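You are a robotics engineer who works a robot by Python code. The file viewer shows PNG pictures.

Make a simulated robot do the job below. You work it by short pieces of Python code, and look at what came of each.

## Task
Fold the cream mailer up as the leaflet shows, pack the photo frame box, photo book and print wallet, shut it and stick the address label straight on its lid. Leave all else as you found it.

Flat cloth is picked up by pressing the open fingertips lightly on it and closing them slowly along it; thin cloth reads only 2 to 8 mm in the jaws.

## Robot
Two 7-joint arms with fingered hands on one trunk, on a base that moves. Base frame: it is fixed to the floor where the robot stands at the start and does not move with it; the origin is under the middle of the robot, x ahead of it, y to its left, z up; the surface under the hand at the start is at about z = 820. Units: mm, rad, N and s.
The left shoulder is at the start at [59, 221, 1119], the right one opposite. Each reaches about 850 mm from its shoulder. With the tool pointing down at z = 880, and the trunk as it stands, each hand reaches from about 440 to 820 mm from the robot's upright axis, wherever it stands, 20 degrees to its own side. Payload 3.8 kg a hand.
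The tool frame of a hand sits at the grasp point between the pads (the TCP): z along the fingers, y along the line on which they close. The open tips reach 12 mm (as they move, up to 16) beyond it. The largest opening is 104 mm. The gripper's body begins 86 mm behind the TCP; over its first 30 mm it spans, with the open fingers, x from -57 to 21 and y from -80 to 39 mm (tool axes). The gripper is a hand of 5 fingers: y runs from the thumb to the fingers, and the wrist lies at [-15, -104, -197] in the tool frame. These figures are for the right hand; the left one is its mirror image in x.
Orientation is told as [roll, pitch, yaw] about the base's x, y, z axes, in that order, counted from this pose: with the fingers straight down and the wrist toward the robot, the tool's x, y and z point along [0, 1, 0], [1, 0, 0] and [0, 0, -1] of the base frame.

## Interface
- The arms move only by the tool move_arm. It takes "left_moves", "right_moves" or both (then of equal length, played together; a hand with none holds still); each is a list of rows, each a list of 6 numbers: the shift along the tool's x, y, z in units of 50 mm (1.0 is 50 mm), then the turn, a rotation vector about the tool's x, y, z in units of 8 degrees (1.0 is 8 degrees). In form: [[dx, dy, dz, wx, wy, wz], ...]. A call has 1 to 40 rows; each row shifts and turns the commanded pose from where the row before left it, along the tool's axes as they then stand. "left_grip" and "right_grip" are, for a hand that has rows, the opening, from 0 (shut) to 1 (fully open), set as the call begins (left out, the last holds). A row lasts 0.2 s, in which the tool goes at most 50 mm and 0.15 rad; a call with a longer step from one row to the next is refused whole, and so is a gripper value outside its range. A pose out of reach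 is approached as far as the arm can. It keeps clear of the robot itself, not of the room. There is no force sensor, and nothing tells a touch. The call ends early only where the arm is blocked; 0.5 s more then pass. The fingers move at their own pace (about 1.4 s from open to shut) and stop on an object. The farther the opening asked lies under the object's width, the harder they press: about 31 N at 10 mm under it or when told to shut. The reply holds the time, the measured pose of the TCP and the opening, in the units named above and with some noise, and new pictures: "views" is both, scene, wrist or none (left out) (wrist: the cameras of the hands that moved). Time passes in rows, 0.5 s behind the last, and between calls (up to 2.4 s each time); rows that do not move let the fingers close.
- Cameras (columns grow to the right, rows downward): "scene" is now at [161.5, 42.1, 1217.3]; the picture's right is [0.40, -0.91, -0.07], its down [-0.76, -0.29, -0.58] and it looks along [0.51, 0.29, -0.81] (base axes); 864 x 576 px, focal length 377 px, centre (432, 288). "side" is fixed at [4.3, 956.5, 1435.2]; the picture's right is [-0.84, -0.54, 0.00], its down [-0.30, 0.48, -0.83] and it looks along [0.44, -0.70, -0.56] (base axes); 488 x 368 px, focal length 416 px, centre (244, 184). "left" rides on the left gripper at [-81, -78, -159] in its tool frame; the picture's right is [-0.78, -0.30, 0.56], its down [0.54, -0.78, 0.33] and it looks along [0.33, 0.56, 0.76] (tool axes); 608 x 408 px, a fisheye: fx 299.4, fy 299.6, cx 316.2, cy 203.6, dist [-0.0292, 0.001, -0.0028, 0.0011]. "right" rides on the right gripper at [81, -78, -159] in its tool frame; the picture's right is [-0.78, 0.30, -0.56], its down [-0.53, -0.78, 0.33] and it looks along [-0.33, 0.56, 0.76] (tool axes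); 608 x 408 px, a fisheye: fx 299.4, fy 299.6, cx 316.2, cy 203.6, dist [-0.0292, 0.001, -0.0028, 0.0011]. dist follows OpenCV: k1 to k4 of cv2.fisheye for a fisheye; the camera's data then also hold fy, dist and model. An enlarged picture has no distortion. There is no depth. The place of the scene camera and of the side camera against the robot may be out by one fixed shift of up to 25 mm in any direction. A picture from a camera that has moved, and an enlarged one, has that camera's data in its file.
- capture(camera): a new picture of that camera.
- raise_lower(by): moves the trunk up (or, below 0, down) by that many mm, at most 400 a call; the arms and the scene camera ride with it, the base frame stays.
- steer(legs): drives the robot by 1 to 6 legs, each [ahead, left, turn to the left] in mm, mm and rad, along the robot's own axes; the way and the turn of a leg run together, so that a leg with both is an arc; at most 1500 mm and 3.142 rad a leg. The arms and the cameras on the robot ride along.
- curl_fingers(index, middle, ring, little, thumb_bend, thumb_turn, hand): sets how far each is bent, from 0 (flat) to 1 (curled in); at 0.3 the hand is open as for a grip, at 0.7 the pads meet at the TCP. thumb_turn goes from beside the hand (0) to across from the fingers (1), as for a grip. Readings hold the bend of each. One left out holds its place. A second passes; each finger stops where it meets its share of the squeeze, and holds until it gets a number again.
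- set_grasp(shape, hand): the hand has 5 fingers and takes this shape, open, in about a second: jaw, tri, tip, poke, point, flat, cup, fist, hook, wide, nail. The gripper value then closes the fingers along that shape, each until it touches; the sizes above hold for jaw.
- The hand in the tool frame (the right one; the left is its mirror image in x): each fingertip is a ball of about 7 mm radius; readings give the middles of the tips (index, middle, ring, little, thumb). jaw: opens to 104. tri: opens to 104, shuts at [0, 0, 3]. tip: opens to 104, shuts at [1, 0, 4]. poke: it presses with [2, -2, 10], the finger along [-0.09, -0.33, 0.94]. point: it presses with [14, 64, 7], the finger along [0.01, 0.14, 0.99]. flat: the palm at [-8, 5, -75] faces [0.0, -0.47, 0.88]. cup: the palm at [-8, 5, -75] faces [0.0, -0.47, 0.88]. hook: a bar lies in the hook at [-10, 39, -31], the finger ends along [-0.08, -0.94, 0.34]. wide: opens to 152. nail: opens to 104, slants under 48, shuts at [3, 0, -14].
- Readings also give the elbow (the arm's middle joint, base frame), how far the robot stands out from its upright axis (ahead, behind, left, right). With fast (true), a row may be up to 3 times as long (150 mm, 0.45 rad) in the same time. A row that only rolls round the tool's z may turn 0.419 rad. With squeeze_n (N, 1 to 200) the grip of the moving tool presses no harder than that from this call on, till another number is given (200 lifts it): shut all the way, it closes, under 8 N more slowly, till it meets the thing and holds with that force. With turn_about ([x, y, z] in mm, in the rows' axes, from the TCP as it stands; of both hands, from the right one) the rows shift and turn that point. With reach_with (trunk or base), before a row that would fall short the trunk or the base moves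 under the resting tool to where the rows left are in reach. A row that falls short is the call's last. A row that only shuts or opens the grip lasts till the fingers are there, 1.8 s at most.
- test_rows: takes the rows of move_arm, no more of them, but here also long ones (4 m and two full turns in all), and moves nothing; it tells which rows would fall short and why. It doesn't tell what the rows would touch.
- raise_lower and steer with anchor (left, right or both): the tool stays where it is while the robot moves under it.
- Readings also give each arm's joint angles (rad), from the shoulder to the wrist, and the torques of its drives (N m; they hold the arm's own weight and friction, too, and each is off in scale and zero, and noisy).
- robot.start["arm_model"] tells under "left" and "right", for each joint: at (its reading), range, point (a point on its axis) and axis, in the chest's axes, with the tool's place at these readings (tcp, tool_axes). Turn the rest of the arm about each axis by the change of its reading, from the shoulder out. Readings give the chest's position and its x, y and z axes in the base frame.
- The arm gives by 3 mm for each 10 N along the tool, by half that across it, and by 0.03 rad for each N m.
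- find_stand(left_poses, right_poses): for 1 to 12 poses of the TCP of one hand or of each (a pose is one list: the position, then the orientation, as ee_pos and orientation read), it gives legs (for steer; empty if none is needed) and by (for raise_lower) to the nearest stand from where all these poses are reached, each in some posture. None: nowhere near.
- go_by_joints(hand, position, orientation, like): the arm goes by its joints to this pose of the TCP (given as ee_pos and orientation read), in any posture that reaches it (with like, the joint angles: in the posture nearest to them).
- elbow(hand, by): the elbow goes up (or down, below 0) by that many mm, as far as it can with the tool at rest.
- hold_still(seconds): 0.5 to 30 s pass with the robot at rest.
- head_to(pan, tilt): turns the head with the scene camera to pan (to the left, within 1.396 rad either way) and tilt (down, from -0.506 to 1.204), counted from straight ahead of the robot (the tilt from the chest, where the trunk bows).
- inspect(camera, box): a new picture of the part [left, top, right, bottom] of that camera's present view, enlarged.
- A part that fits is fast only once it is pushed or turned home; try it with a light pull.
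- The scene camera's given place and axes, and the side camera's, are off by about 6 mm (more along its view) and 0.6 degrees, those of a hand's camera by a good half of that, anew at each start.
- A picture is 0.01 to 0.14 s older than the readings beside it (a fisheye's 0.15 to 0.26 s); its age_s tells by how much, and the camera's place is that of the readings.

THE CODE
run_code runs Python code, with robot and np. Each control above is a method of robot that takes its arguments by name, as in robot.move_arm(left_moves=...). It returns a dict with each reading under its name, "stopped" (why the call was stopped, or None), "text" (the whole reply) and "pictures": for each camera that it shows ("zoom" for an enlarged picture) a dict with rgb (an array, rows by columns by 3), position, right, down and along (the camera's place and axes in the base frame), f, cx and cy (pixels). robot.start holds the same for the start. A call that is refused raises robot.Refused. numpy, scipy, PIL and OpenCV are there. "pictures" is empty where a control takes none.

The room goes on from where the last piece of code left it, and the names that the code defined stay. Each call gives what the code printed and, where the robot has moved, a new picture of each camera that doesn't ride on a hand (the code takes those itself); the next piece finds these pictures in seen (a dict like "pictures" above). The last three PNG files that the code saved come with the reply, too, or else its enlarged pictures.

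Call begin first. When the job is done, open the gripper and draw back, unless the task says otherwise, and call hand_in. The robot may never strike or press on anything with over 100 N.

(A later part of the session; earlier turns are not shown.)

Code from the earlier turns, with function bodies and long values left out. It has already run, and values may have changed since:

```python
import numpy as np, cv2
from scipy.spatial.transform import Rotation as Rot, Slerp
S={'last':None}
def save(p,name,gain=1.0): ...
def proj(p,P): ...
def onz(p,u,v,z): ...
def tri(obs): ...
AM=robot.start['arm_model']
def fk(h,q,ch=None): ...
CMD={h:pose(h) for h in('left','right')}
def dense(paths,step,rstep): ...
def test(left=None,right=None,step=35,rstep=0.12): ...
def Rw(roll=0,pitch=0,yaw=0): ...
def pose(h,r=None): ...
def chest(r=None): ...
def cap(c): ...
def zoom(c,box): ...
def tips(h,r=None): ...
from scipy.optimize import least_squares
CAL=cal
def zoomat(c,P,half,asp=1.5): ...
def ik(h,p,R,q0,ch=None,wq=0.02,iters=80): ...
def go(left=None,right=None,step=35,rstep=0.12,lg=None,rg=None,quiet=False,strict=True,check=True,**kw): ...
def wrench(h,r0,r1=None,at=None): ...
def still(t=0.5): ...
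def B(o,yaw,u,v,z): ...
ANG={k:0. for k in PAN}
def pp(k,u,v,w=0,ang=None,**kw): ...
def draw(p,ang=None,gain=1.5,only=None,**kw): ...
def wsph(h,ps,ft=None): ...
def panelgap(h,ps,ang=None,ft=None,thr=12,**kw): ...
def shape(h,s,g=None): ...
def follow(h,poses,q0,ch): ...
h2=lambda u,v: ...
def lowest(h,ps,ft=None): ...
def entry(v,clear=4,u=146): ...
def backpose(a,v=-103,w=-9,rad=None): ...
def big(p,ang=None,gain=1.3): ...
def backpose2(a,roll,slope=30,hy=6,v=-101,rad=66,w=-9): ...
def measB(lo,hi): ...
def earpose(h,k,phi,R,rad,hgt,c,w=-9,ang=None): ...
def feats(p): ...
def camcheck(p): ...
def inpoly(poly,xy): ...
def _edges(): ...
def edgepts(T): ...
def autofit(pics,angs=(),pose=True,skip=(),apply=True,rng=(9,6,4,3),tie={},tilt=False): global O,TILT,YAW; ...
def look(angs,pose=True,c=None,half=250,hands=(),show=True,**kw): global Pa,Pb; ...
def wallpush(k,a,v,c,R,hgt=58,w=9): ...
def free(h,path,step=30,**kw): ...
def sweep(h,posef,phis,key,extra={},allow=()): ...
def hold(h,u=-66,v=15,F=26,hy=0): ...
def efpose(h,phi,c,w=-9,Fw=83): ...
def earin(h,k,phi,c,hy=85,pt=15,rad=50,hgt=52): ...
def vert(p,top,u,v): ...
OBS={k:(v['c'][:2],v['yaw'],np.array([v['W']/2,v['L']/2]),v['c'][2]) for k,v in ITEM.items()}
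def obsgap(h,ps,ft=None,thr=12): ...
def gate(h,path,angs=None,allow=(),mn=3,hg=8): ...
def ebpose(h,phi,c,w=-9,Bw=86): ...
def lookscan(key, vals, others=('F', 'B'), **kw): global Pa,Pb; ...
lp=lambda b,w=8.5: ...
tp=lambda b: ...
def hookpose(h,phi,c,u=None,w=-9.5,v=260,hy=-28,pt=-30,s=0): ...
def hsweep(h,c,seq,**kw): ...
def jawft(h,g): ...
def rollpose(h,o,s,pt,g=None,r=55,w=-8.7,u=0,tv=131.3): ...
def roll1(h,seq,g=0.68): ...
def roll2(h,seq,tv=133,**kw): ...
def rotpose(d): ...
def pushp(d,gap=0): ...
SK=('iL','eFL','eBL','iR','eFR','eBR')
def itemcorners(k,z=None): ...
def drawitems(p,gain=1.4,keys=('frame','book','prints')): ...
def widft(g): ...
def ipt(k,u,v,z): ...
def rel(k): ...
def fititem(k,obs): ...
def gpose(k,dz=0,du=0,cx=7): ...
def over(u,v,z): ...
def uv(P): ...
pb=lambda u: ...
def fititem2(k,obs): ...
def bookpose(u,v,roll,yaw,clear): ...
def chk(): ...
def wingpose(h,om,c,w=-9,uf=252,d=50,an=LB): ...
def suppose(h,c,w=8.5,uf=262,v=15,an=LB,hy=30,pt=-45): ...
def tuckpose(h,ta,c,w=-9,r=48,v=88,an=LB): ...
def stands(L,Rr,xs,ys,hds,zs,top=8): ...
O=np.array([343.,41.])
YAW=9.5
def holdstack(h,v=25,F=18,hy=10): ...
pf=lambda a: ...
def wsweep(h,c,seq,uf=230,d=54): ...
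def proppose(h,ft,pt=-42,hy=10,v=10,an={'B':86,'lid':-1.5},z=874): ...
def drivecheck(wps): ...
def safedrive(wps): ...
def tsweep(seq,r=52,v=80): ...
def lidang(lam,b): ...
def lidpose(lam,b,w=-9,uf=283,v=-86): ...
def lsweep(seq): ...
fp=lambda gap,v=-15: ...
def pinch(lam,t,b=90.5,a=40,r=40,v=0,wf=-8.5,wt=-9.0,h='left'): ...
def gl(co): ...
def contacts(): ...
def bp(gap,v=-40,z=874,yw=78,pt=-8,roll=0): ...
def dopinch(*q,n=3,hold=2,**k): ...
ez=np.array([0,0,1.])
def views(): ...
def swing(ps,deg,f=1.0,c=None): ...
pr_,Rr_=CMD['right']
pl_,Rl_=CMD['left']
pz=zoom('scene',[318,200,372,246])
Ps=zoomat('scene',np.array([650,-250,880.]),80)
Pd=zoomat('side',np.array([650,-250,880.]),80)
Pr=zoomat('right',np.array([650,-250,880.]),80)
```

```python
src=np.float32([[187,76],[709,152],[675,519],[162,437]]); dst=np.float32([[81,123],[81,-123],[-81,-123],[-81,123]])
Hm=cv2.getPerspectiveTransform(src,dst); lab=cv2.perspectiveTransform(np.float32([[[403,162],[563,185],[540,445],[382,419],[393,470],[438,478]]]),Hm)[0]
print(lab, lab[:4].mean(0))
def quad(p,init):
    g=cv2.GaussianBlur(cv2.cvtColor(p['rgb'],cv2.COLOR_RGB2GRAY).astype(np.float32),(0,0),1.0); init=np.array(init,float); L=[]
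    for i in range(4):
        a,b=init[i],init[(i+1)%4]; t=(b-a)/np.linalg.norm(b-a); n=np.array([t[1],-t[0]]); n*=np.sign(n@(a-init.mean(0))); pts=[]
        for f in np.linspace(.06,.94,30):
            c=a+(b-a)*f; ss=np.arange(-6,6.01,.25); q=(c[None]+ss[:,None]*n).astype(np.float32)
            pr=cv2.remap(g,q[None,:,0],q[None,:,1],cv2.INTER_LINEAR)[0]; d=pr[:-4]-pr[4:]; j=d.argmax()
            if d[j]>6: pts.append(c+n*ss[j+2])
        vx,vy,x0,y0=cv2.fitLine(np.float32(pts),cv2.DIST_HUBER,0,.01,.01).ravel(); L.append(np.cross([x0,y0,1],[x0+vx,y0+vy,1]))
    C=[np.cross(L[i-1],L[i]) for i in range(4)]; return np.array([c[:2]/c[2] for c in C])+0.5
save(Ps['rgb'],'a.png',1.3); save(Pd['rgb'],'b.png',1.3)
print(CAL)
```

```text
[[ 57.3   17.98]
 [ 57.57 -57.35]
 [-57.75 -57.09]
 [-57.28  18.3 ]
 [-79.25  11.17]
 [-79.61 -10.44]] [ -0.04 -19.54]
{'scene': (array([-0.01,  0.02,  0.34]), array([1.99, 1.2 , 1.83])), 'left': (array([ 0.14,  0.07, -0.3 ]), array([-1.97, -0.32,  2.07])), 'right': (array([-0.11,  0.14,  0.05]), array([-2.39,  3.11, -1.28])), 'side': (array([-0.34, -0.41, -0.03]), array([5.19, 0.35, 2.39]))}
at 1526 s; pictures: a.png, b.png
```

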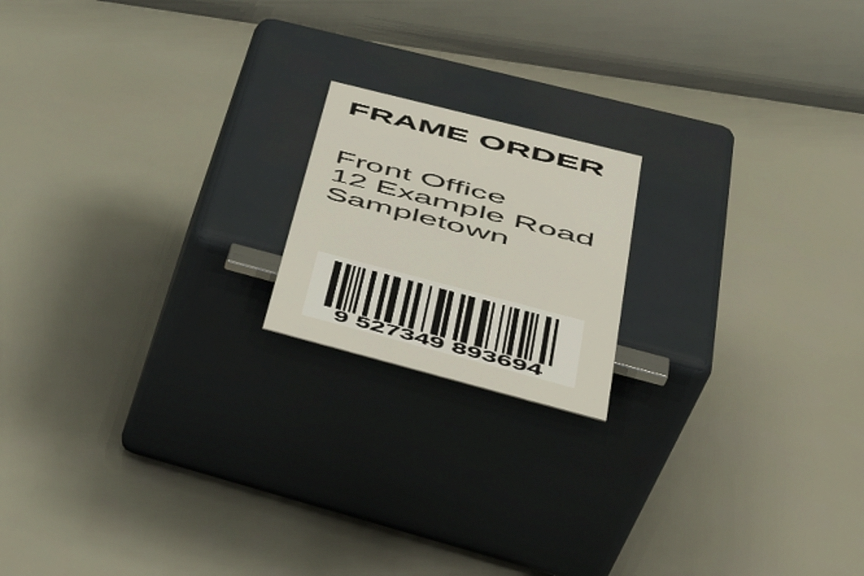

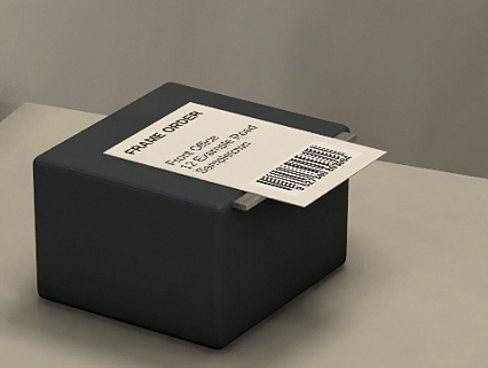

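```python
qs=quad(Ps,[(331,81),(642,156),(606,421),(262,328)]); qd=quad(Pd,[(105,151),(189,101),(386,151),(304,208)]); qr=quad(Pr,[(353,199),(468,335),(324,399),(195,239)])
LC=[]
for i in range(4):
    X,e=tri([(Ps,*qs[i]),(Pd,*qd[i])]+([(Pr,*qr[i])] if i!=1 else [])); LC.append(X); print(X,np.round(e,1), tri([(Ps,*qs[i]),(Pd,*qd[i])])[0])
LC=np.array(LC); print([np.linalg.norm(LC[i]-LC[i-1]).round(1) for i in range(4)])
d=LC[:2].mean(0)-LC[2:].mean(0); print('yaw',np.degrees(np.arctan2(d[1],d[0])),'pitch',np.degrees(np.arctan2(d[2],np.hypot(*d[:2]))))
print('bar',tri([(Ps,224,270),(Pd,247,211),(Pr,211,208)]))
print('foot',onz(Pd,222,349,820.7),onz(Pd,38,295,820.7),onz(Pd,345,265,820.7))
for h in('left','right'): print(h,np.round(AM[h]['range'],2).tolist())
```

```text
[ 714.06 -223.38  896.56] [0.1 0.3 0.4] [ 714.09 -223.33  896.79]
[ 700.13 -297.91  896.99] [0.1 0.1] [ 700.13 -297.91  896.99]
[ 588.89 -277.66  895.97] [0.1 0.5 0.5] [ 588.97 -277.59  896.21]
[ 601.86 -202.67  896.19] [0.2 0.3 0.4] [ 601.94 -202.62  896.41]
[np.float64(114.1), np.float64(75.8), np.float64(113.1), np.float64(76.1)]
yaw -10.388208563244714 pitch 0.3516908544285804
bar (array([ 627.53, -194.86,  893.46]), [0.6039444397756022, 0.17962610484860533, 0.5224213698838305])
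foot [ 639.68 -193.62  820.7 ] [ 746.7  -213.09  820.7 ] [ 618.19 -303.9   820.7 ]
left [[-1.15, 2.97], [-0.4, 2.57], [-2.57, 2.57], [0.03, 2.51], [-2.86, 2.86], [-2.01, 2.01], [-3.0, 3.0]]
right [[-1.15, 2.97], [-0.4, 2.57], [-2.57, 2.57], [0.03, 2.51], [-2.86, 2.86], [-2.01, 2.01], [-3.0, 3.0]]
at 1526 s; pictures: none, as the robot has not moved
```

```python
LY=-10.4; LE=np.array([595.4,-240.2,896.2]); ea=np.array([np.cos(np.radians(LY)),np.sin(np.radians(LY)),0])
Ru=lambda th,yw,ro=0: Rw(0,90-th,yw+180)@Rot.from_euler('z',ro,degrees=True).as_matrix()
print(Ru(0,0))
pick=(LE+ea*8.5,Ru(0,LY)); prepick=(LE-ea*50,Ru(0,LY))
plc=(B(O,YAW,-43,-19.5,929),Ru(19,YAW))
r=still(0.5); rng_=np.random.default_rng(0); lo,hi=np.array(AM['right']['range']).T
for name,ps in(('pick',pick),('place',plc)):
    sol=[]
    for i in range(25):
        q,e,pts=ik('right',ps[0],ps[1],lo+(hi-lo)*rng_.uniform(.2,.8,7),chest(r))
        if e<1e-3: sol.append((round(float(np.minimum(q-lo,hi-q).min()),2),np.round(q,2).tolist(),np.round(pts[3]).tolist()))
    print(name); [print(s) for s in sorted(sol)[::-1][:6]]
print(r['right_joint angles'])
```

```text
[[-0. -0.  1.]
 [-1.  0. -0.]
 [ 0. -1. -0.]]
pick
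(0.97, [1.11, 0.79, -1.41, 1.39, 0.25, -1.04, -1.6], [205.0, -426.0, 1104.0])
(0.93, [0.8, 0.69, -0.93, 1.39, 0.08, -1.08, -1.85], [176.0, -416.0, 1048.0])
(0.93, [0.78, 0.68, -0.9, 1.39, 0.07, -1.08, -1.87], [174.0, -415.0, 1044.0])
(0.93, [0.75, 0.66, -0.84, 1.39, 0.05, -1.08, -1.9], [170.0, -411.0, 1037.0])
(0.52, [0.48, 0.15, -0.08, 1.39, -0.35, -1.0, -2.48], [106.0, -306.0, 961.0])
(0.02, [1.81, 0.54, -2.55, 1.39, 0.61, -0.81, -0.99], [249.0, -358.0, 1233.0])
place
(0.57, [1.69, 0.27, -1.97, 1.89, 0.93, -1.44, -1.07], [250.0, -269.0, 1217.0])
(0.51, [1.78, 0.23, -2.06, 1.89, 1.0, -1.37, -1.02], [247.0, -258.0, 1241.0])
(0.25, [1.16, 0.35, -1.48, 1.89, -2.62, 1.75, 1.72], [222.0, -300.0, 1085.0])
(0.13, [0.19, -0.27, -0.61, 1.89, 2.52, 1.7, 0.7], [-18.0, -203.0, 943.0])
(0.13, [0.19, -0.27, -0.61, 1.89, -0.62, -1.7, -2.45], [-18.0, -203.0, 943.0])
(0.02, [0.91, 0.3, -1.25, 1.89, -2.84, 1.83, 1.52], [187.0, -298.0, 1030.0])
[0.452, 1.822, -0.696, 2.248, 0.506, -0.499, 1.307]
at 1527 s; pictures: scene, side
```

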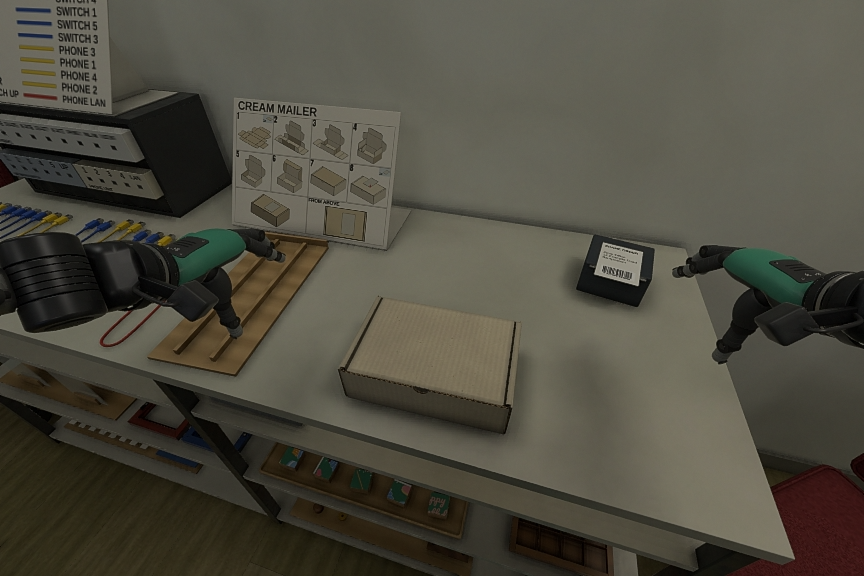

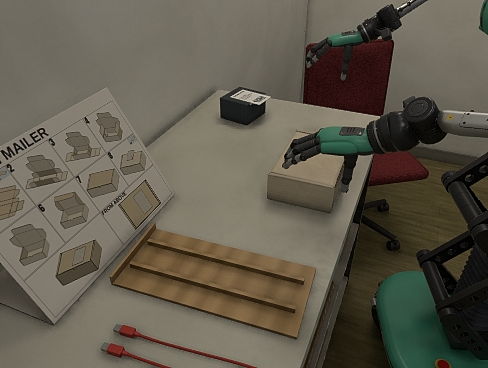

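```python
OBS.pop('stack',None); print(OBS)
r=S['last']; qa=np.array(r['right_joint angles'])
hi_=(LE-ea*110+np.array([0,0,100.]),Ru(10,LY))
qb,e,pts=ik('right',hi_[0],hi_[1],[1.2,0.9,-1.4,1.8,0.25,-1.04,-1.6],chest(r)); print(qb,e,pts[3])
path=[fk('right',qa+(qb-qa)*f,chest(r))[:2] for f in np.linspace(0,1,13)[1:]]; path[-1]=hi_
for p in path: print(np.round(p[0]),round(wsph('right',p)[0][:,2].min()),panelgap('right',p,thr=40),obsgap('right',p,thr=40))
print(test(right=path)[:300])
```

```text
{'tray': (array([447., 445.]), 3.9, array([195.,  85.]), 843), 'disp': (array([ 667., -250.]), -10.5, array([73., 58.]), 888), 'leaflet': (array([760., 440.]), 0, array([105., 205.]), 1100), 'patch': (array([720., 950.]), 0, array([130., 230.]), 1200)}
[ 1.26  1.01 -1.37  1.98  0.58 -1.46 -1.63] 6.112044057810332e-06 [ 192.15 -478.2  1152.76]
[ 430. -312.  991.] 970 {} {}
[ 437. -322.  981.] 964 {} {}
[ 443. -328.  973.] 962 {} {}
[ 449. -330.  966.] 962 {} {}
[ 454. -329.  962.] 948 {} {}
[ 460. -323.  960.] 937 {} {}
[ 465. -314.  961.] 928 {} {}
[ 470. -301.  964.] 923 {} {}
[ 476. -284.  970.] 921 {} {}
[ 481. -265.  977.] 923 {} {}
[ 485. -244.  986.] 929 {} {}
[ 487. -220.  996.] 934 {} {}
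every row is in reach
right fingertips at the last pose, as now bent (base frame): [[510.0, -140.0, 939.0], [511.0, -123.0, 938.0], [507.0, -106.0, 938.0], [489.0, -91.0, 944.0], [529.0, -134.0, 1054.0]]
at 1527 s; pictures: scene, side
```

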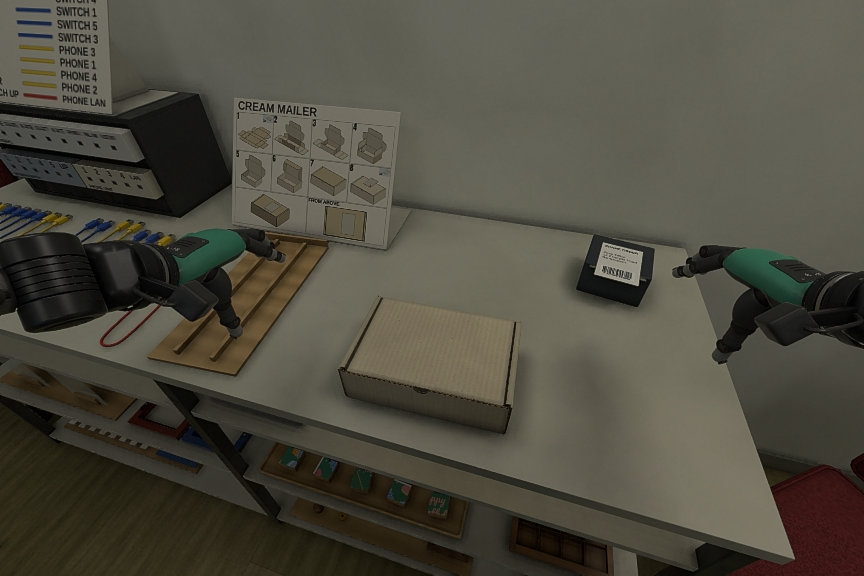

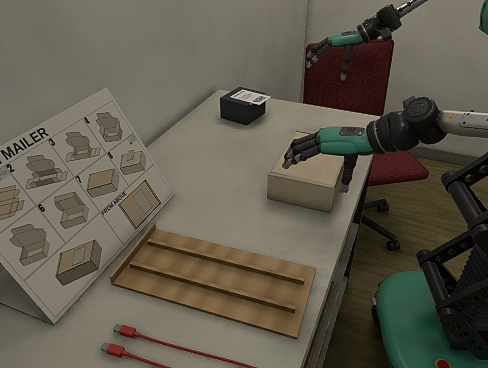

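```python
OBS['disp']=(np.array([676.,-255.]),-10.4,np.array([62.,58.]),897)
go(right=path,step=25,rstep=0.1)
print(S['last']['right_joint angles'])
shape('right','tri',0.25)
go(right=[CMD['right']]*5,rg=0,squeeze_n=12,quiet=True); r=still(1.0); print(r['right_width'],r['right_bend'],r['right_fingertips']); FT0=np.array(r['right_fingertips'])
pz=zoomat('right',pose('right')[0],45); save(pz['rgb'],'a.png',1.4)
pz=zoomat('scene',pose('right')[0],70); save(pz['rgb'],'b.png',1.8)
pz=zoomat('side',pose('right')[0],70); save(pz['rgb'],'c.png',1.6)
go(right=[CMD['right']]*4,rg=0.25,quiet=True); r=still(0.5); print(r['right_width'],r['right_bend'],r['right_fingertips'])
```

```text
right [ 485.94 -220.29  995.7 ] err [-1.27  0.06 -0.5 ] [-0.17 -0.07  0.19] w 104.1
[0.934, 0.939, -0.991, 1.984, 0.456, -1.552, -1.787]
right tri [0.6, 0.6, 0.95, 0.96, 0.59, 1.0] [[8.2, 20.4, 3.9], [-9.5, 19.7, 3.7], [-24.4, -7.0, -55.6], [-37.0, -8.2, -61.6], [-0.4, -20.7, 2.9]]
0.2 [0.71, 0.72, 1.0, 1.0, 0.72, 1.0] [[8.8, 1.7, 3.3], [-9.9, 1.4, 3.5], [-24.7, -5.2, -66.0], [-37.1, -5.8, -71.3], [-0.1, -3.1, 1.6]]
26.7 [0.6, 0.6, 0.95, 0.96, 0.59, 1.0] [[9.0, 20.4, 4.8], [-8.3, 20.1, 4.2], [-25.5, -7.2, -55.7], [-36.9, -7.9, -61.3], [0.1, -21.2, 2.8]]
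at 1544 s; pictures: scene, side, a.png, b.png, c.png
```

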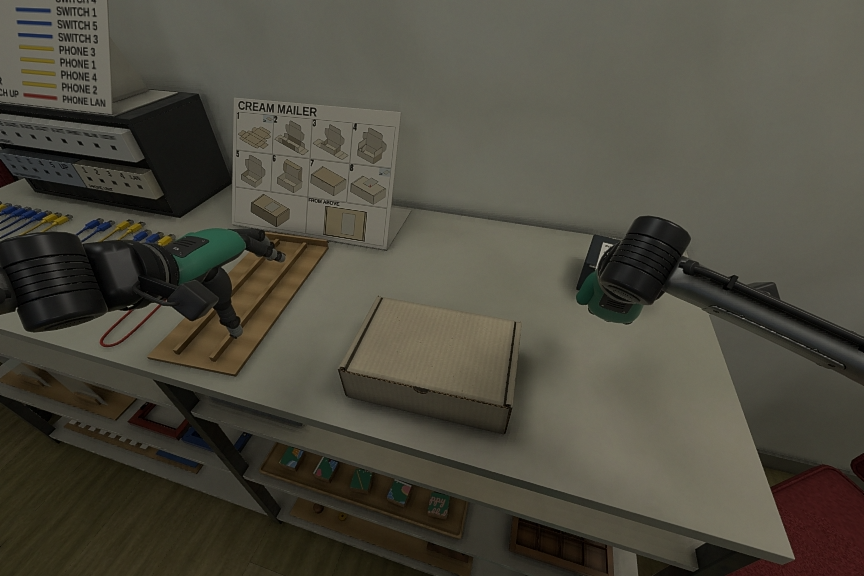

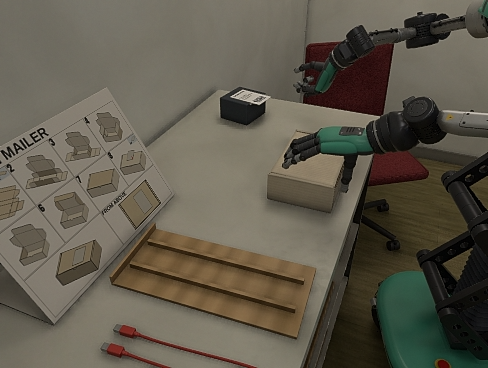

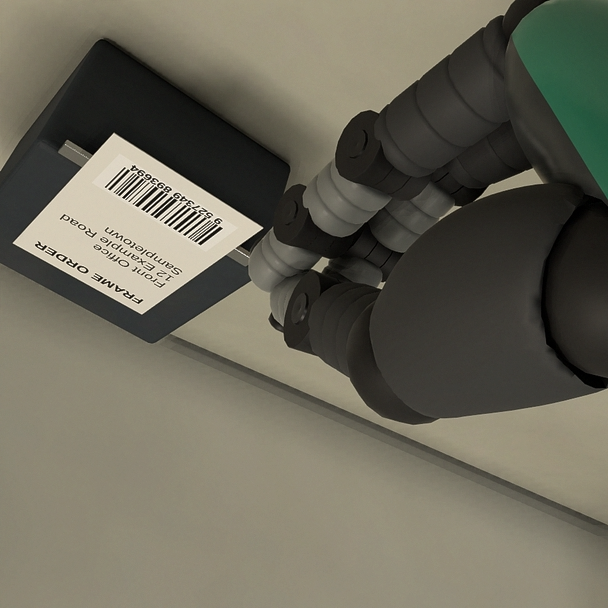

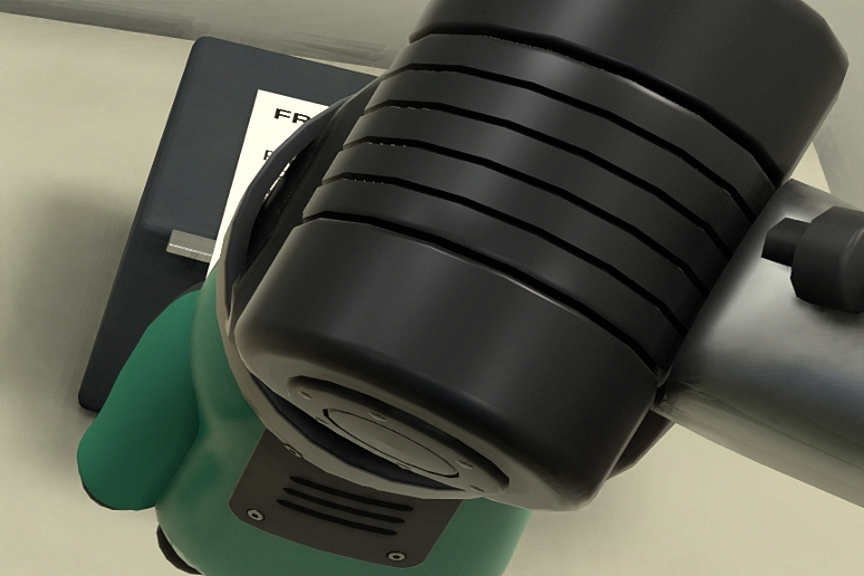

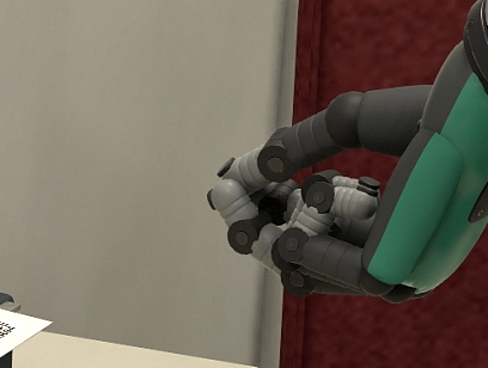

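```python
LM=np.array([[57,38,0],[57,-38,0],[-57,-38,0],[-57,38,0.]])
def labedges(p,Rl,tl,rg=8,th=5,use=(0,1,2,3)):
    g=cv2.GaussianBlur(cv2.cvtColor(p['rgb'],cv2.COLOR_RGB2GRAY).astype(np.float32),(0,0),1.0); out=[]; C=LM@Rl.T+tl; cen=proj(p,tl)
    hs=[wsph(h,pose(h)) for h in('left','right')]; H_,W_=g.shape
    for i in use:
        for f in np.linspace(.04,.96,28):
            X=C[i]+(C[(i+1)%4]-C[i])*f; V=p['position']-X; D=np.linalg.norm(V); V/=D; hid=False
            for c,rad in hs:
                d=c-X; s=d@V; hid|=bool(((s>0)&(s<D-40)&(np.linalg.norm(d-s[:,None]*V,axis=1)<rad+3)).any())
            if hid: continue
            a,b=proj(p,C[i]),proj(p,C[(i+1)%4]); t=(b-a)/np.linalg.norm(b-a); n=np.array([t[1],-t[0]]); c=proj(p,X); n*=np.sign(n@(c-cen))
            ss=np.arange(-rg,rg+.01,.25); q=(c[None]+ss[:,None]*n-0.5).astype(np.float32)
            if q.min()<2 or q[:,0].max()>W_-3 or q[:,1].max()>H_-3: continue
            pr=sum(cv2.remap(g,(q[None,:,0]+np.float32(t[0]*k)),(q[None,:,1]+np.float32(t[1]*k)),cv2.INTER_LINEAR)[0] for k in(-1.5,0,1.5))/3; d=pr[:-8]-pr[8:]; j=d.argmax()
            if d[j]>th: out.append((i,c+n*ss[j+4]))
    return out
def labfit(pics,Rl,tl,rgs=(14,6,3),dof=np.ones(6),**kw):
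    for rg in rgs:
        E=[(p,labedges(p,Rl,tl,rg,**kw)) for p in pics]
        def f(x):
            x=x*dof; R_=Rot.from_rotvec(x[3:]/57.3).as_matrix()@Rl; C=LM@R_.T+tl+x[:3]; res=[]
            for p,e in E:
                c=np.array([proj(p,X) for X in C]); sc=np.linalg.norm(tl-p['position'])/p['f']
                for i,q in e: t=c[(i+1)%4]-c[i]; res.append((t[0]*(q-c[i])[1]-t[1]*(q-c[i])[0])/np.linalg.norm(t)*sc)
            return np.concatenate([res,x*0.02])
        s=least_squares(f,np.zeros(6),loss='cauchy',f_scale=0.4); x=s.x*dof; Rl=Rot.from_rotvec(x[3:]/57.3).as_matrix()@Rl; tl=tl+x[:3]
    print('label',tl,'rpy',Rot.from_matrix(Rl).as_euler('xyz',degrees=True),'n',[[sum(i==k for i,_ in e) for k in range(4)] for p,e in E],'med',round(float(np.median(np.abs(s.fun[:-6]))),2))
    return Rl,tl
def labdraw(p,Rl,tl,gain=1.3):
    im=np.clip(p['rgb']*gain,0,255).astype(np.uint8).copy(); c=np.array([proj(p,X) for X in LM@Rl.T+tl])-0.5
    cv2.polylines(im,[np.int32(c*16)],True,(255,0,0),1,cv2.LINE_AA,4); return im
RLb=Rot.from_euler('z',LY,degrees=True).as_matrix(); TLb=LC.mean(0)
prepick=(LE-ea*32,Ru(0,LY))
free('right',[(LE-ea*70+ez*25,Ru(3,LY)),prepick],step=15); still(0.5)
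Pr=zoomat('right',TLb,55); Pd=zoomat('side',LE,80)
Rr1,tr1=labfit([Pr],RLb,TLb); Rr2,tr2=labfit([Pr],RLb,TLb,dof=np.array([1,1,1,0,0,1.]))
pp_,RR_=pose('right'); print('edge centre in tool',RR_.T@(tr2+Rr2@[-57,0,0]-pp_), panelgap('right',pose('right'),thr=40))
save(labdraw(Pr,Rr2,tr2),'a.png',1.0); save(Pd['rgb'],'b.png',1.4)
```

```text
right [ 565.47 -233.94  896.4 ] err [1.55 0.48 0.2 ] [-0.14 -0.24 -0.05] w 26.7
label [ 649.78 -254.86  894.58] rpy [ -0.21  -0.08 -10.55] n [[28, 28, 19, 10]] med 0.01
label [ 649.73 -254.83  894.61] rpy [  0.     0.   -10.54] n [[28, 28, 20, 10]] med 0.07
edge centre in tool [ 4.91  2.07 29.94] {'table': 20.6}
at 1547 s; pictures: scene, side, a.png, b.png
```

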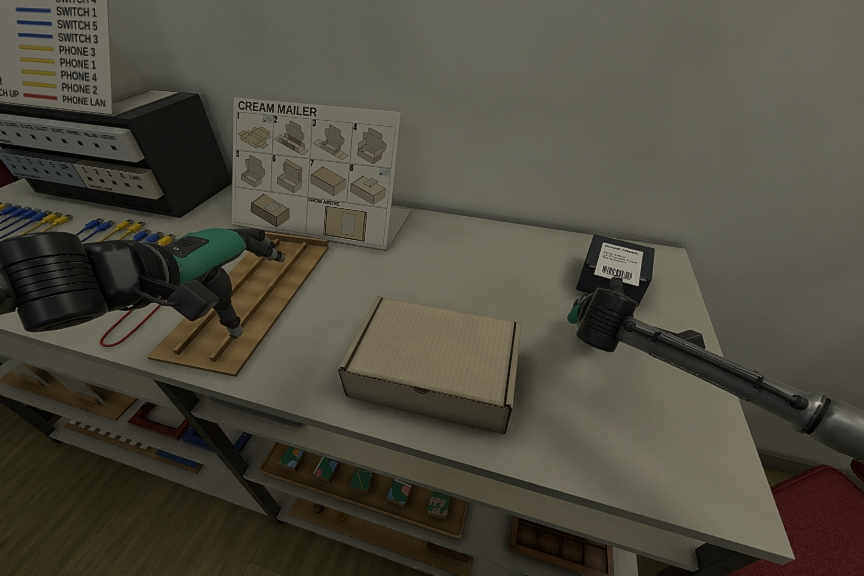

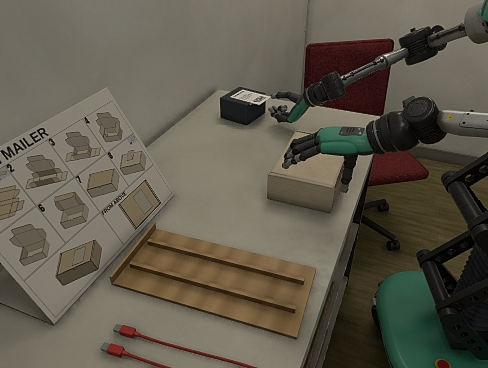

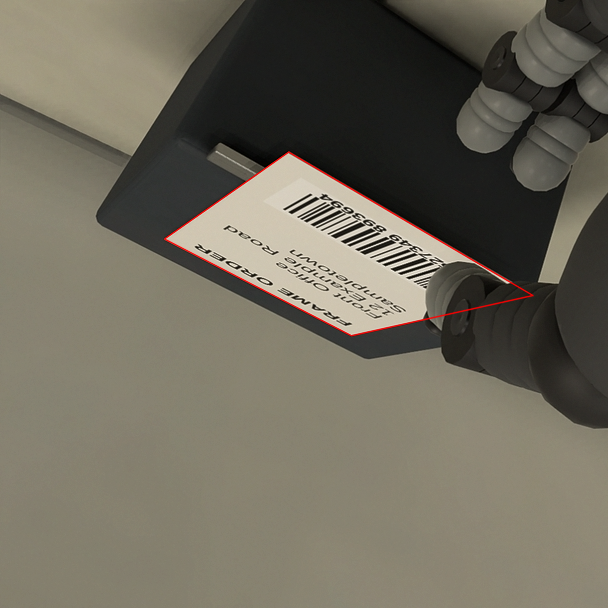

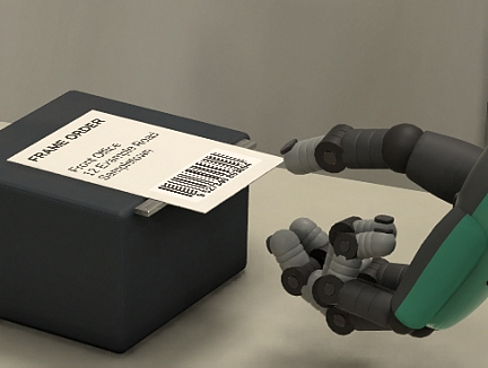

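```python
pc,Rc=CMD['right']
tgt=(pc+Rc@np.array([4,1.8,38.5]),Rc)
go(right=[(pc+Rc@np.array([4,1.8,10]),Rc),tgt],step=6,rg=0.18); still(0.5)
Pr=zoomat('right',TLb-ea*25,50); Pd=zoomat('side',LE,70)
Rr2,tr2=labfit([Pr],Rr2,tr2,dof=np.array([1,1,1,0,0,1.]))
pp_,RR_=pose('right'); print('edge centre in tool',RR_.T@(tr2+Rr2@[-57,0,0]-pp_),S['last']['right_fingertips'])
im=labdraw(Pr,Rr2,tr2)
for t in tips('right')[[0,1,4]]:
    c=proj(Pr,t); cv2.circle(im,(int(c[0]),int(c[1])),int(7*Pr['f']/np.linalg.norm(t-Pr['position'])),(0,255,0),1)
save(im,'a.png',1.0); save(Pd['rgb'],'b.png',1.4); save(zoomat('scene',LE,70)['rgb'],'c.png',1.5)
```

```text
right [ 601.59 -245.21  894.8 ] err [0.52 0.1  0.4 ] [-0.16 -0.23 -0.17] w 17.9
label [ 650.94 -253.89  894.54] rpy [  0.     0.   -10.49] n [[28, 28, 15, 0]] med 0.07
edge centre in tool [-0.13  0.13 -7.39] [[8.9, 16.0, 4.1], [-8.7, 16.6, 3.6], [-24.9, -6.1, -55.4], [-36.3, -8.3, -63.2], [0.2, -17.4, 2.7]]
at 1549 s; pictures: scene, side, a.png, b.png, c.png
```

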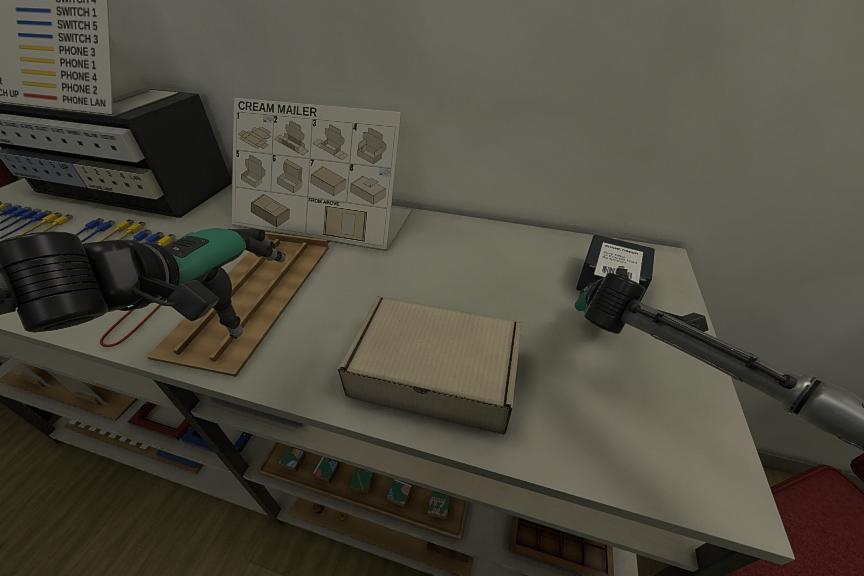

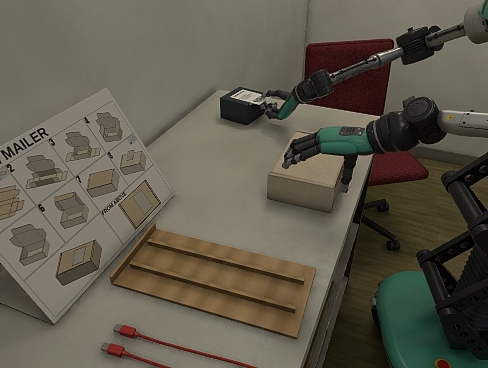

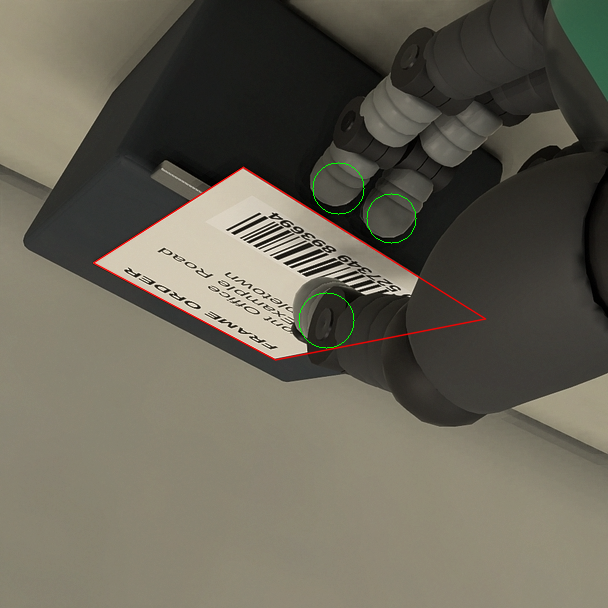

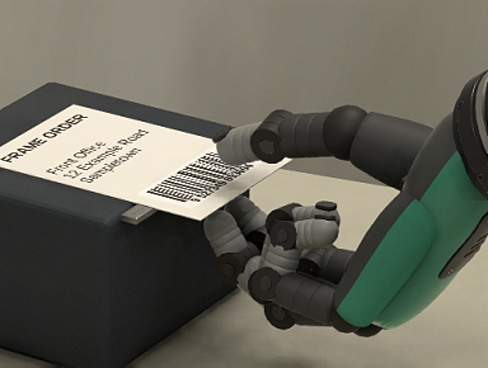

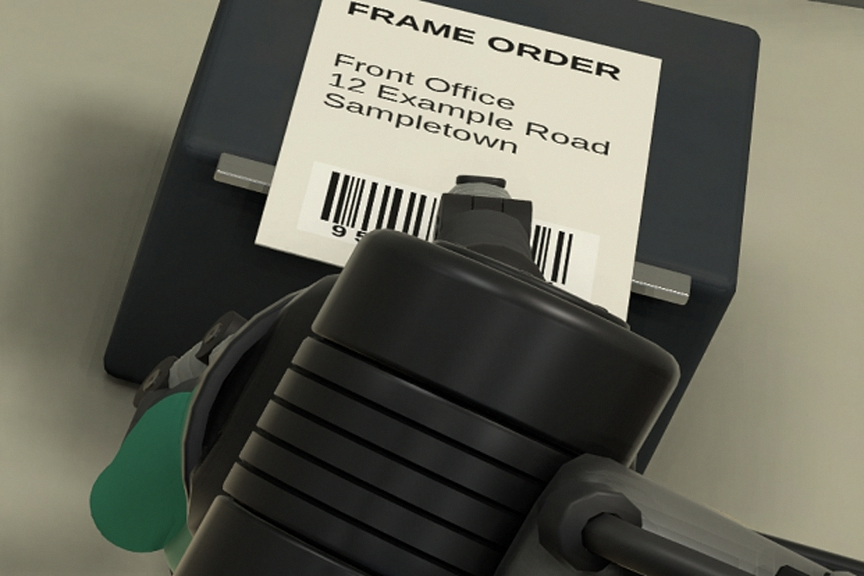

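```python
pc,Rc=CMD['right']; go(right=[(pc+Rc@np.array([0,0,1.5]),Rc)],quiet=True)
rG=still(0.5)
go(right=[CMD['right']]*6,rg=0,squeeze_n=14,quiet=True); r=still(0.6); print(r['right_width'],r['right_fingertips'],wrench('right',rG))
def labcheck(extra=()):
    global Rr2,tr2
    Pr=zoomat('right',tr2-Rr2[:,0]*15,55); Pd=zoomat('side',tr2,85)
    Rr2,tr2=labfit([Pr],Rr2,tr2)
    pp_,RR_=pose('right'); global LREL
    LREL=(RR_.T@(tr2-pp_),RR_.T@Rr2)
    print('edge centre in tool',RR_.T@(tr2+Rr2@[-57,0,0]-pp_),'axis in tool',np.round(LREL[1][:,0],3),'normal',np.round(LREL[1][:,2],3))
    save(labdraw(Pr,Rr2,tr2),'a.png',1.0); save(Pd['rgb'],'b.png',1.4)
labcheck()
```

```text
0.0 [[9.3, 3.6, 3.7], [-10.5, 3.5, 4.4], [-24.8, -6.6, -64.8], [-37.1, -6.0, -69.5], [0.0, -7.7, 2.4]] [ 1.19 -0.27 -0.92]
label [ 691.91 -246.37  876.64] rpy [-2.63 -1.84 -6.37] n [[14, 28, 6, 2]] med 0.03
edge centre in tool [-11.6   20.5   30.77] axis in tool [-0.07 -0.03  1.  ] normal [-0.04 -1.   -0.03]
at 1553 s; pictures: scene, side, a.png, b.png
```

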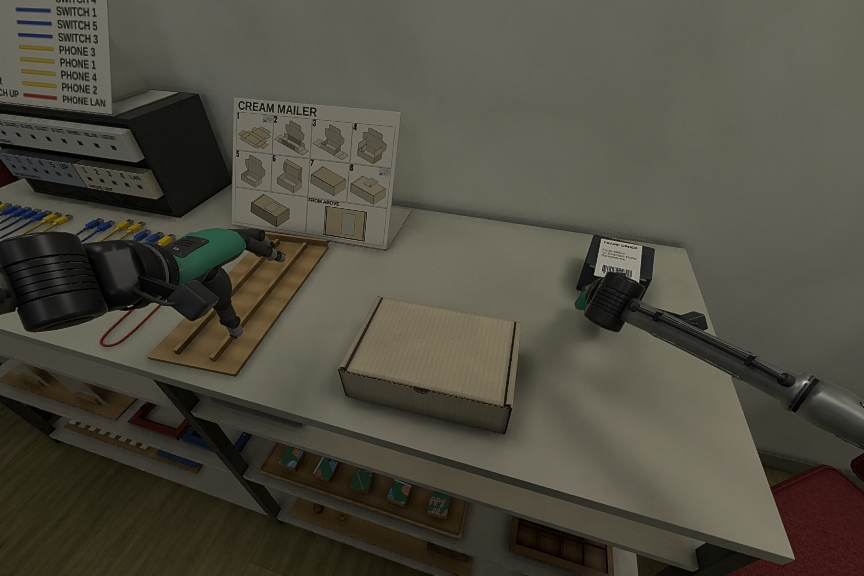

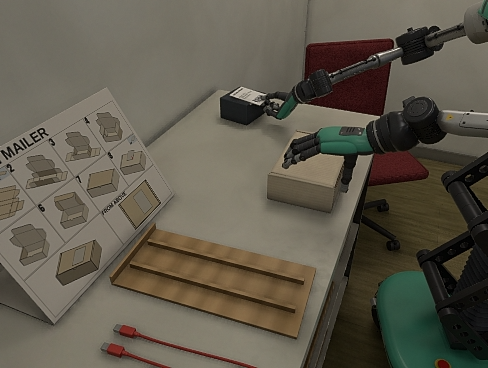

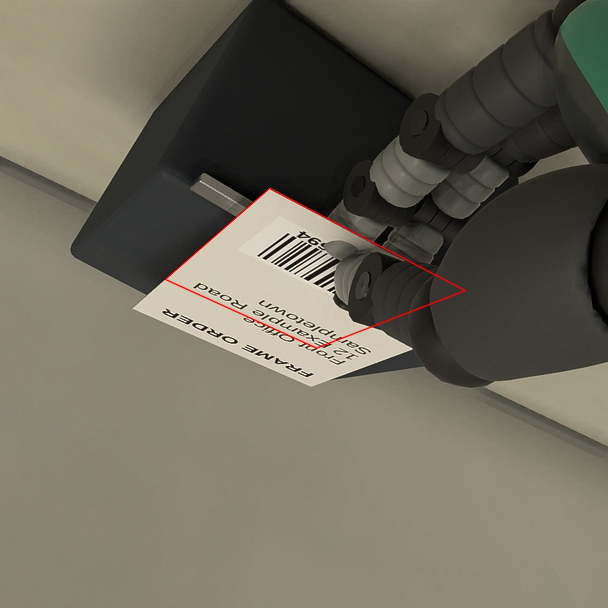

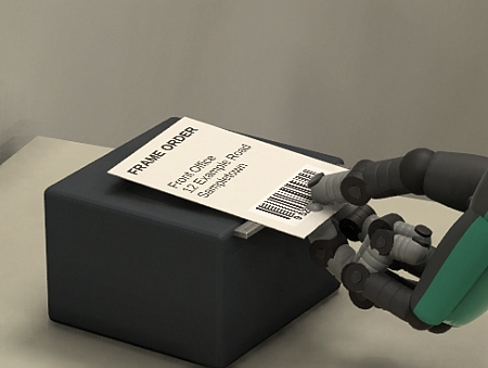

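```python
pc,Rc=CMD['right']
go(right=[(pc+8*ez-3*ea,Rc),(pc+40*ez-40*ea,Rc)],step=5); r=still(0.6); print(r['right_width'],r['right_fingertips'],wrench('right',rG))
pp_,RR_=pose('right')
Rr2=Rot.from_euler('xyz',[0,-9,LY],degrees=True).as_matrix(); tr2=pp_+RR_@np.array([0,-2,3.])+Rr2@[45,0,0]
labcheck()
```

```text
right [ 563.35 -236.82  934.9 ] err [0.15 1.53 0.5 ] [-0.17 -0.28 -0.17] w 0.0
0.0 [[8.7, 2.5, 3.4], [-8.6, 3.9, 3.5], [-24.8, -5.1, -65.0], [-37.1, -4.9, -70.0], [0.0, -7.7, 2.4]] [ 0.5  -0.07 -0.34]
label [ 611.51 -246.81  939.82] rpy [-5.3  -5.35 -9.14] n [[28, 28, 14, 8]] med 0.01
edge centre in tool [ 2.39  0.26 -7.77] axis in tool [-0.02 -0.09  1.  ] normal [-0.09 -0.99 -0.09]
at 1556 s; pictures: scene, side, a.png, b.png
```

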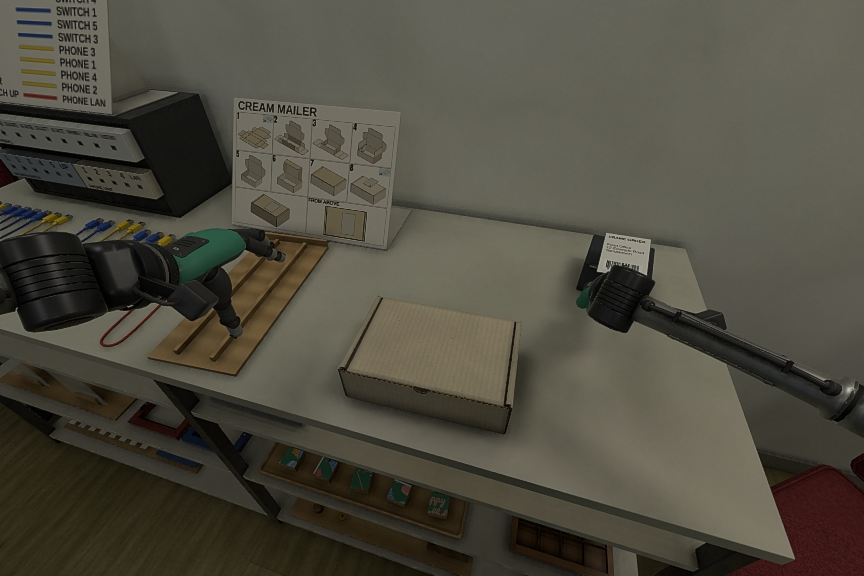

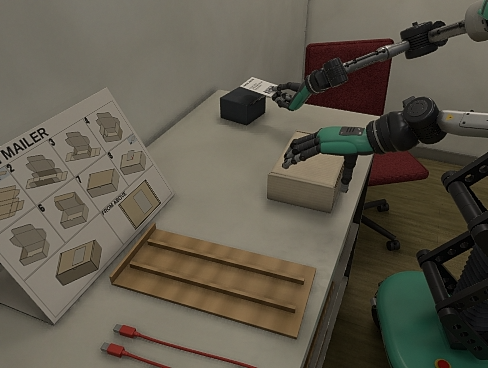

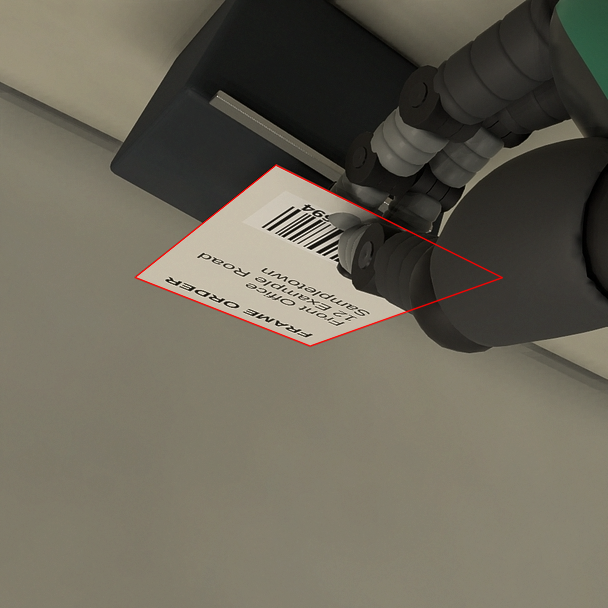

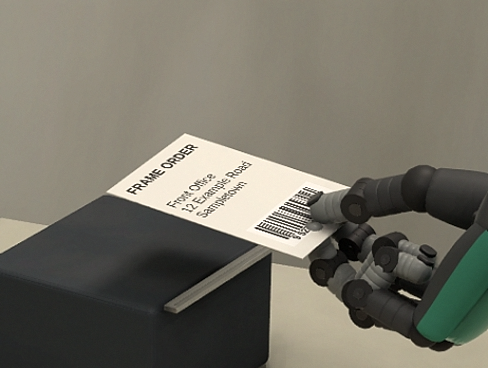

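```python
LV=-19.5
def labpose(al,h=0,du=0,dv=0,dyaw=0):
    Rl=Rot.from_euler('xyz',[0,al,YAW+dyaw],degrees=True).as_matrix()
    far=B(O,YAW,57+du,LV+dv,0); far[2]=ZL+0.4+h
    return Rl,far-Rl@[57,0,0]
def handfor(Rl,tl):
    R=Rl@LREL[1].T; return tl-R@LREL[0],R
ZL=pp('lid',170,LV,-1.5)[2]; print('lid top',ZL,pp('lid',285,LV,-1.5)[2])
for al in(12,14,16,18,20): print(al,handfor(*labpose(al))[0],panelgap('right',handfor(*labpose(al)),thr=12))
mid=(np.array([430,-130,985.]),Ru(14,-3))
pathR=[mid,handfor(*labpose(16,45)),handfor(*labpose(16,0))]
r=S['last']
for k_ in follow('right',dense({'right':pathR},60,0.3)['right'],r['right_joint angles'],chest(r)): print(k_[0],round(k_[1],2),k_[2],k_[3])
print(test(right=pathR)[:400])
```

```text
lid top 895.4109004850528 892.1999120318425
12 [316.02  15.44 917.66] {'F': (-5.7, [-10, 33, -29]), 'lid': (-2.5, [-10, 30, -23]), 'tuck': (-2.5, [-10, 30, -23])}
14 [316.85  15.46 921.28] {'F': (-2.2, [-10, 33, -29]), 'lid': (1.3, [-10, 33, -29]), 'tuck': (1.3, [-10, 33, -29])}
16 [317.8   15.48 924.86] {'F': (1.5, [-10, 33, -29]), 'lid': (5.6, [-10, 33, -29]), 'tuck': (5.6, [-10, 33, -29])}
18 [318.88  15.51 928.41] {'F': (5.7, [-10, 33, -29]), 'lid': (10.1, [-10, 33, -29]), 'tuck': (10.1, [-10, 33, -29])}
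20 [320.07  15.54 931.91] {'F': (10.2, [-10, 33, -29])}
True 0.63 [ 0.89  0.85 -1.07  1.82  0.27 -1.38 -1.77] [ 179.11 -451.3  1080.62]
True 0.48 [ 0.91  0.82 -1.06  1.95  0.35 -1.53 -1.78] [ 184.34 -441.77 1079.64]
True 0.32 [ 0.94  0.75 -1.05  2.04  0.44 -1.68 -1.78] [ 192.57 -422.5  1076.29]
True 0.25 [ 0.95  0.64 -1.08  2.04  0.43 -1.75 -1.72] [ 197.89 -393.41 1065.33]
True 0.19 [ 0.95  0.53 -1.11  2.02  0.41 -1.82 -1.67] [ 200.52 -361.49 1055.61]
True 0.15 [ 0.96  0.41 -1.14  1.99  0.4  -1.86 -1.62] [ 199.83 -327.75 1047.57]
True 0.11 [ 0.96  0.29 -1.17  1.94  0.39 -1.89 -1.57] [ 195.51 -293.21 1041.56]
True 0.21 [ 0.9   0.31 -1.23  1.89  0.33 -1.79 -1.55] [ 185.87 -302.02 1028.56]
every row is in reach
right fingertips at the last pose, as now bent (base frame): [[314.0, 61.0, 921.0], [311.0, 79.0, 921.0], [248.0, 83.0, 954.0], [242.0, 94.0, 958.0], [316.0, 70.0, 930.0]]
at 1556 s; pictures: scene, side
```

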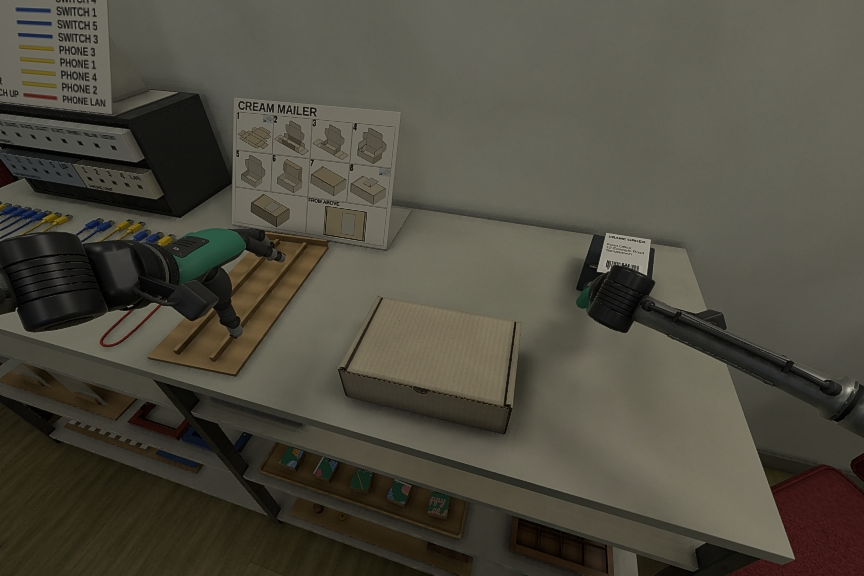

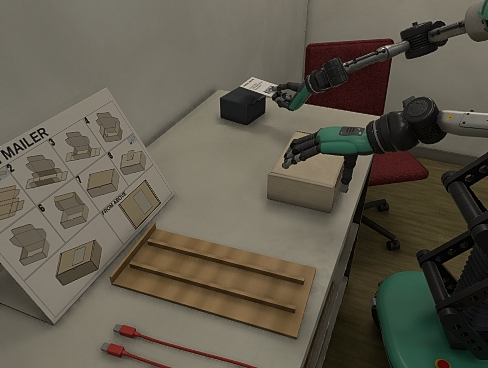

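```python
SK2=tuple(SK)+('tuck','wL','wR')
look(('B','lid','F'),skip=SK2,c=B(O,YAW,0,0,880),half=150,rng=(4,3,2),show=False)
pz=zoomat('scene',B(O,YAW,0,0,880),120); save(np.vstack([np.clip(pz['rgb']*1.5,0,255).astype(np.uint8),draw(pz)]),'c.png',1.0)
ANG.update(B=92.3,lid=89.3)
pathR=[(CMD['right'][0]+np.array([-30,10,25.]),Ru(5,LY)),mid,handfor(*labpose(18,45))]
free('right',pathR,step=15); r=still(0.6); print(r['right_joint angles'],r['right_fingertips'])
pp_,RR_=pose('right'); tr2=pp_+RR_@LREL[0]; Rr2=RR_@LREL[1]
labcheck()
```

```text
O [361.69  35.57] yaw 1.4 {'B': 92.3, 'lid': 89.3, 'F': 87.2}  n 87 med 0.27
right [317.43  17.45 974.4 ] err [-0.65  0.23  0.99] [-0.07  0.01  0.22] w 0.0
[0.979, 0.284, -1.154, 1.93, 0.449, -1.902, -1.578] [[9.9, 1.5, 2.8], [-8.0, 4.8, 4.3], [-24.8, -5.1, -65.0], [-37.1, -4.9, -70.0], [0.0, -7.7, 2.4]]
label [356.58  18.67 963.83] rpy [-0.53 21.37  4.07] n [[24, 28, 11, 4]] med 0.03
edge centre in tool [  2.32  -4.39 -16.9 ] axis in tool [-0.06 -0.03  1.  ] normal [-0.11 -0.99 -0.03]
at 1562 s; pictures: scene, side, c.png, a.png, b.png
```

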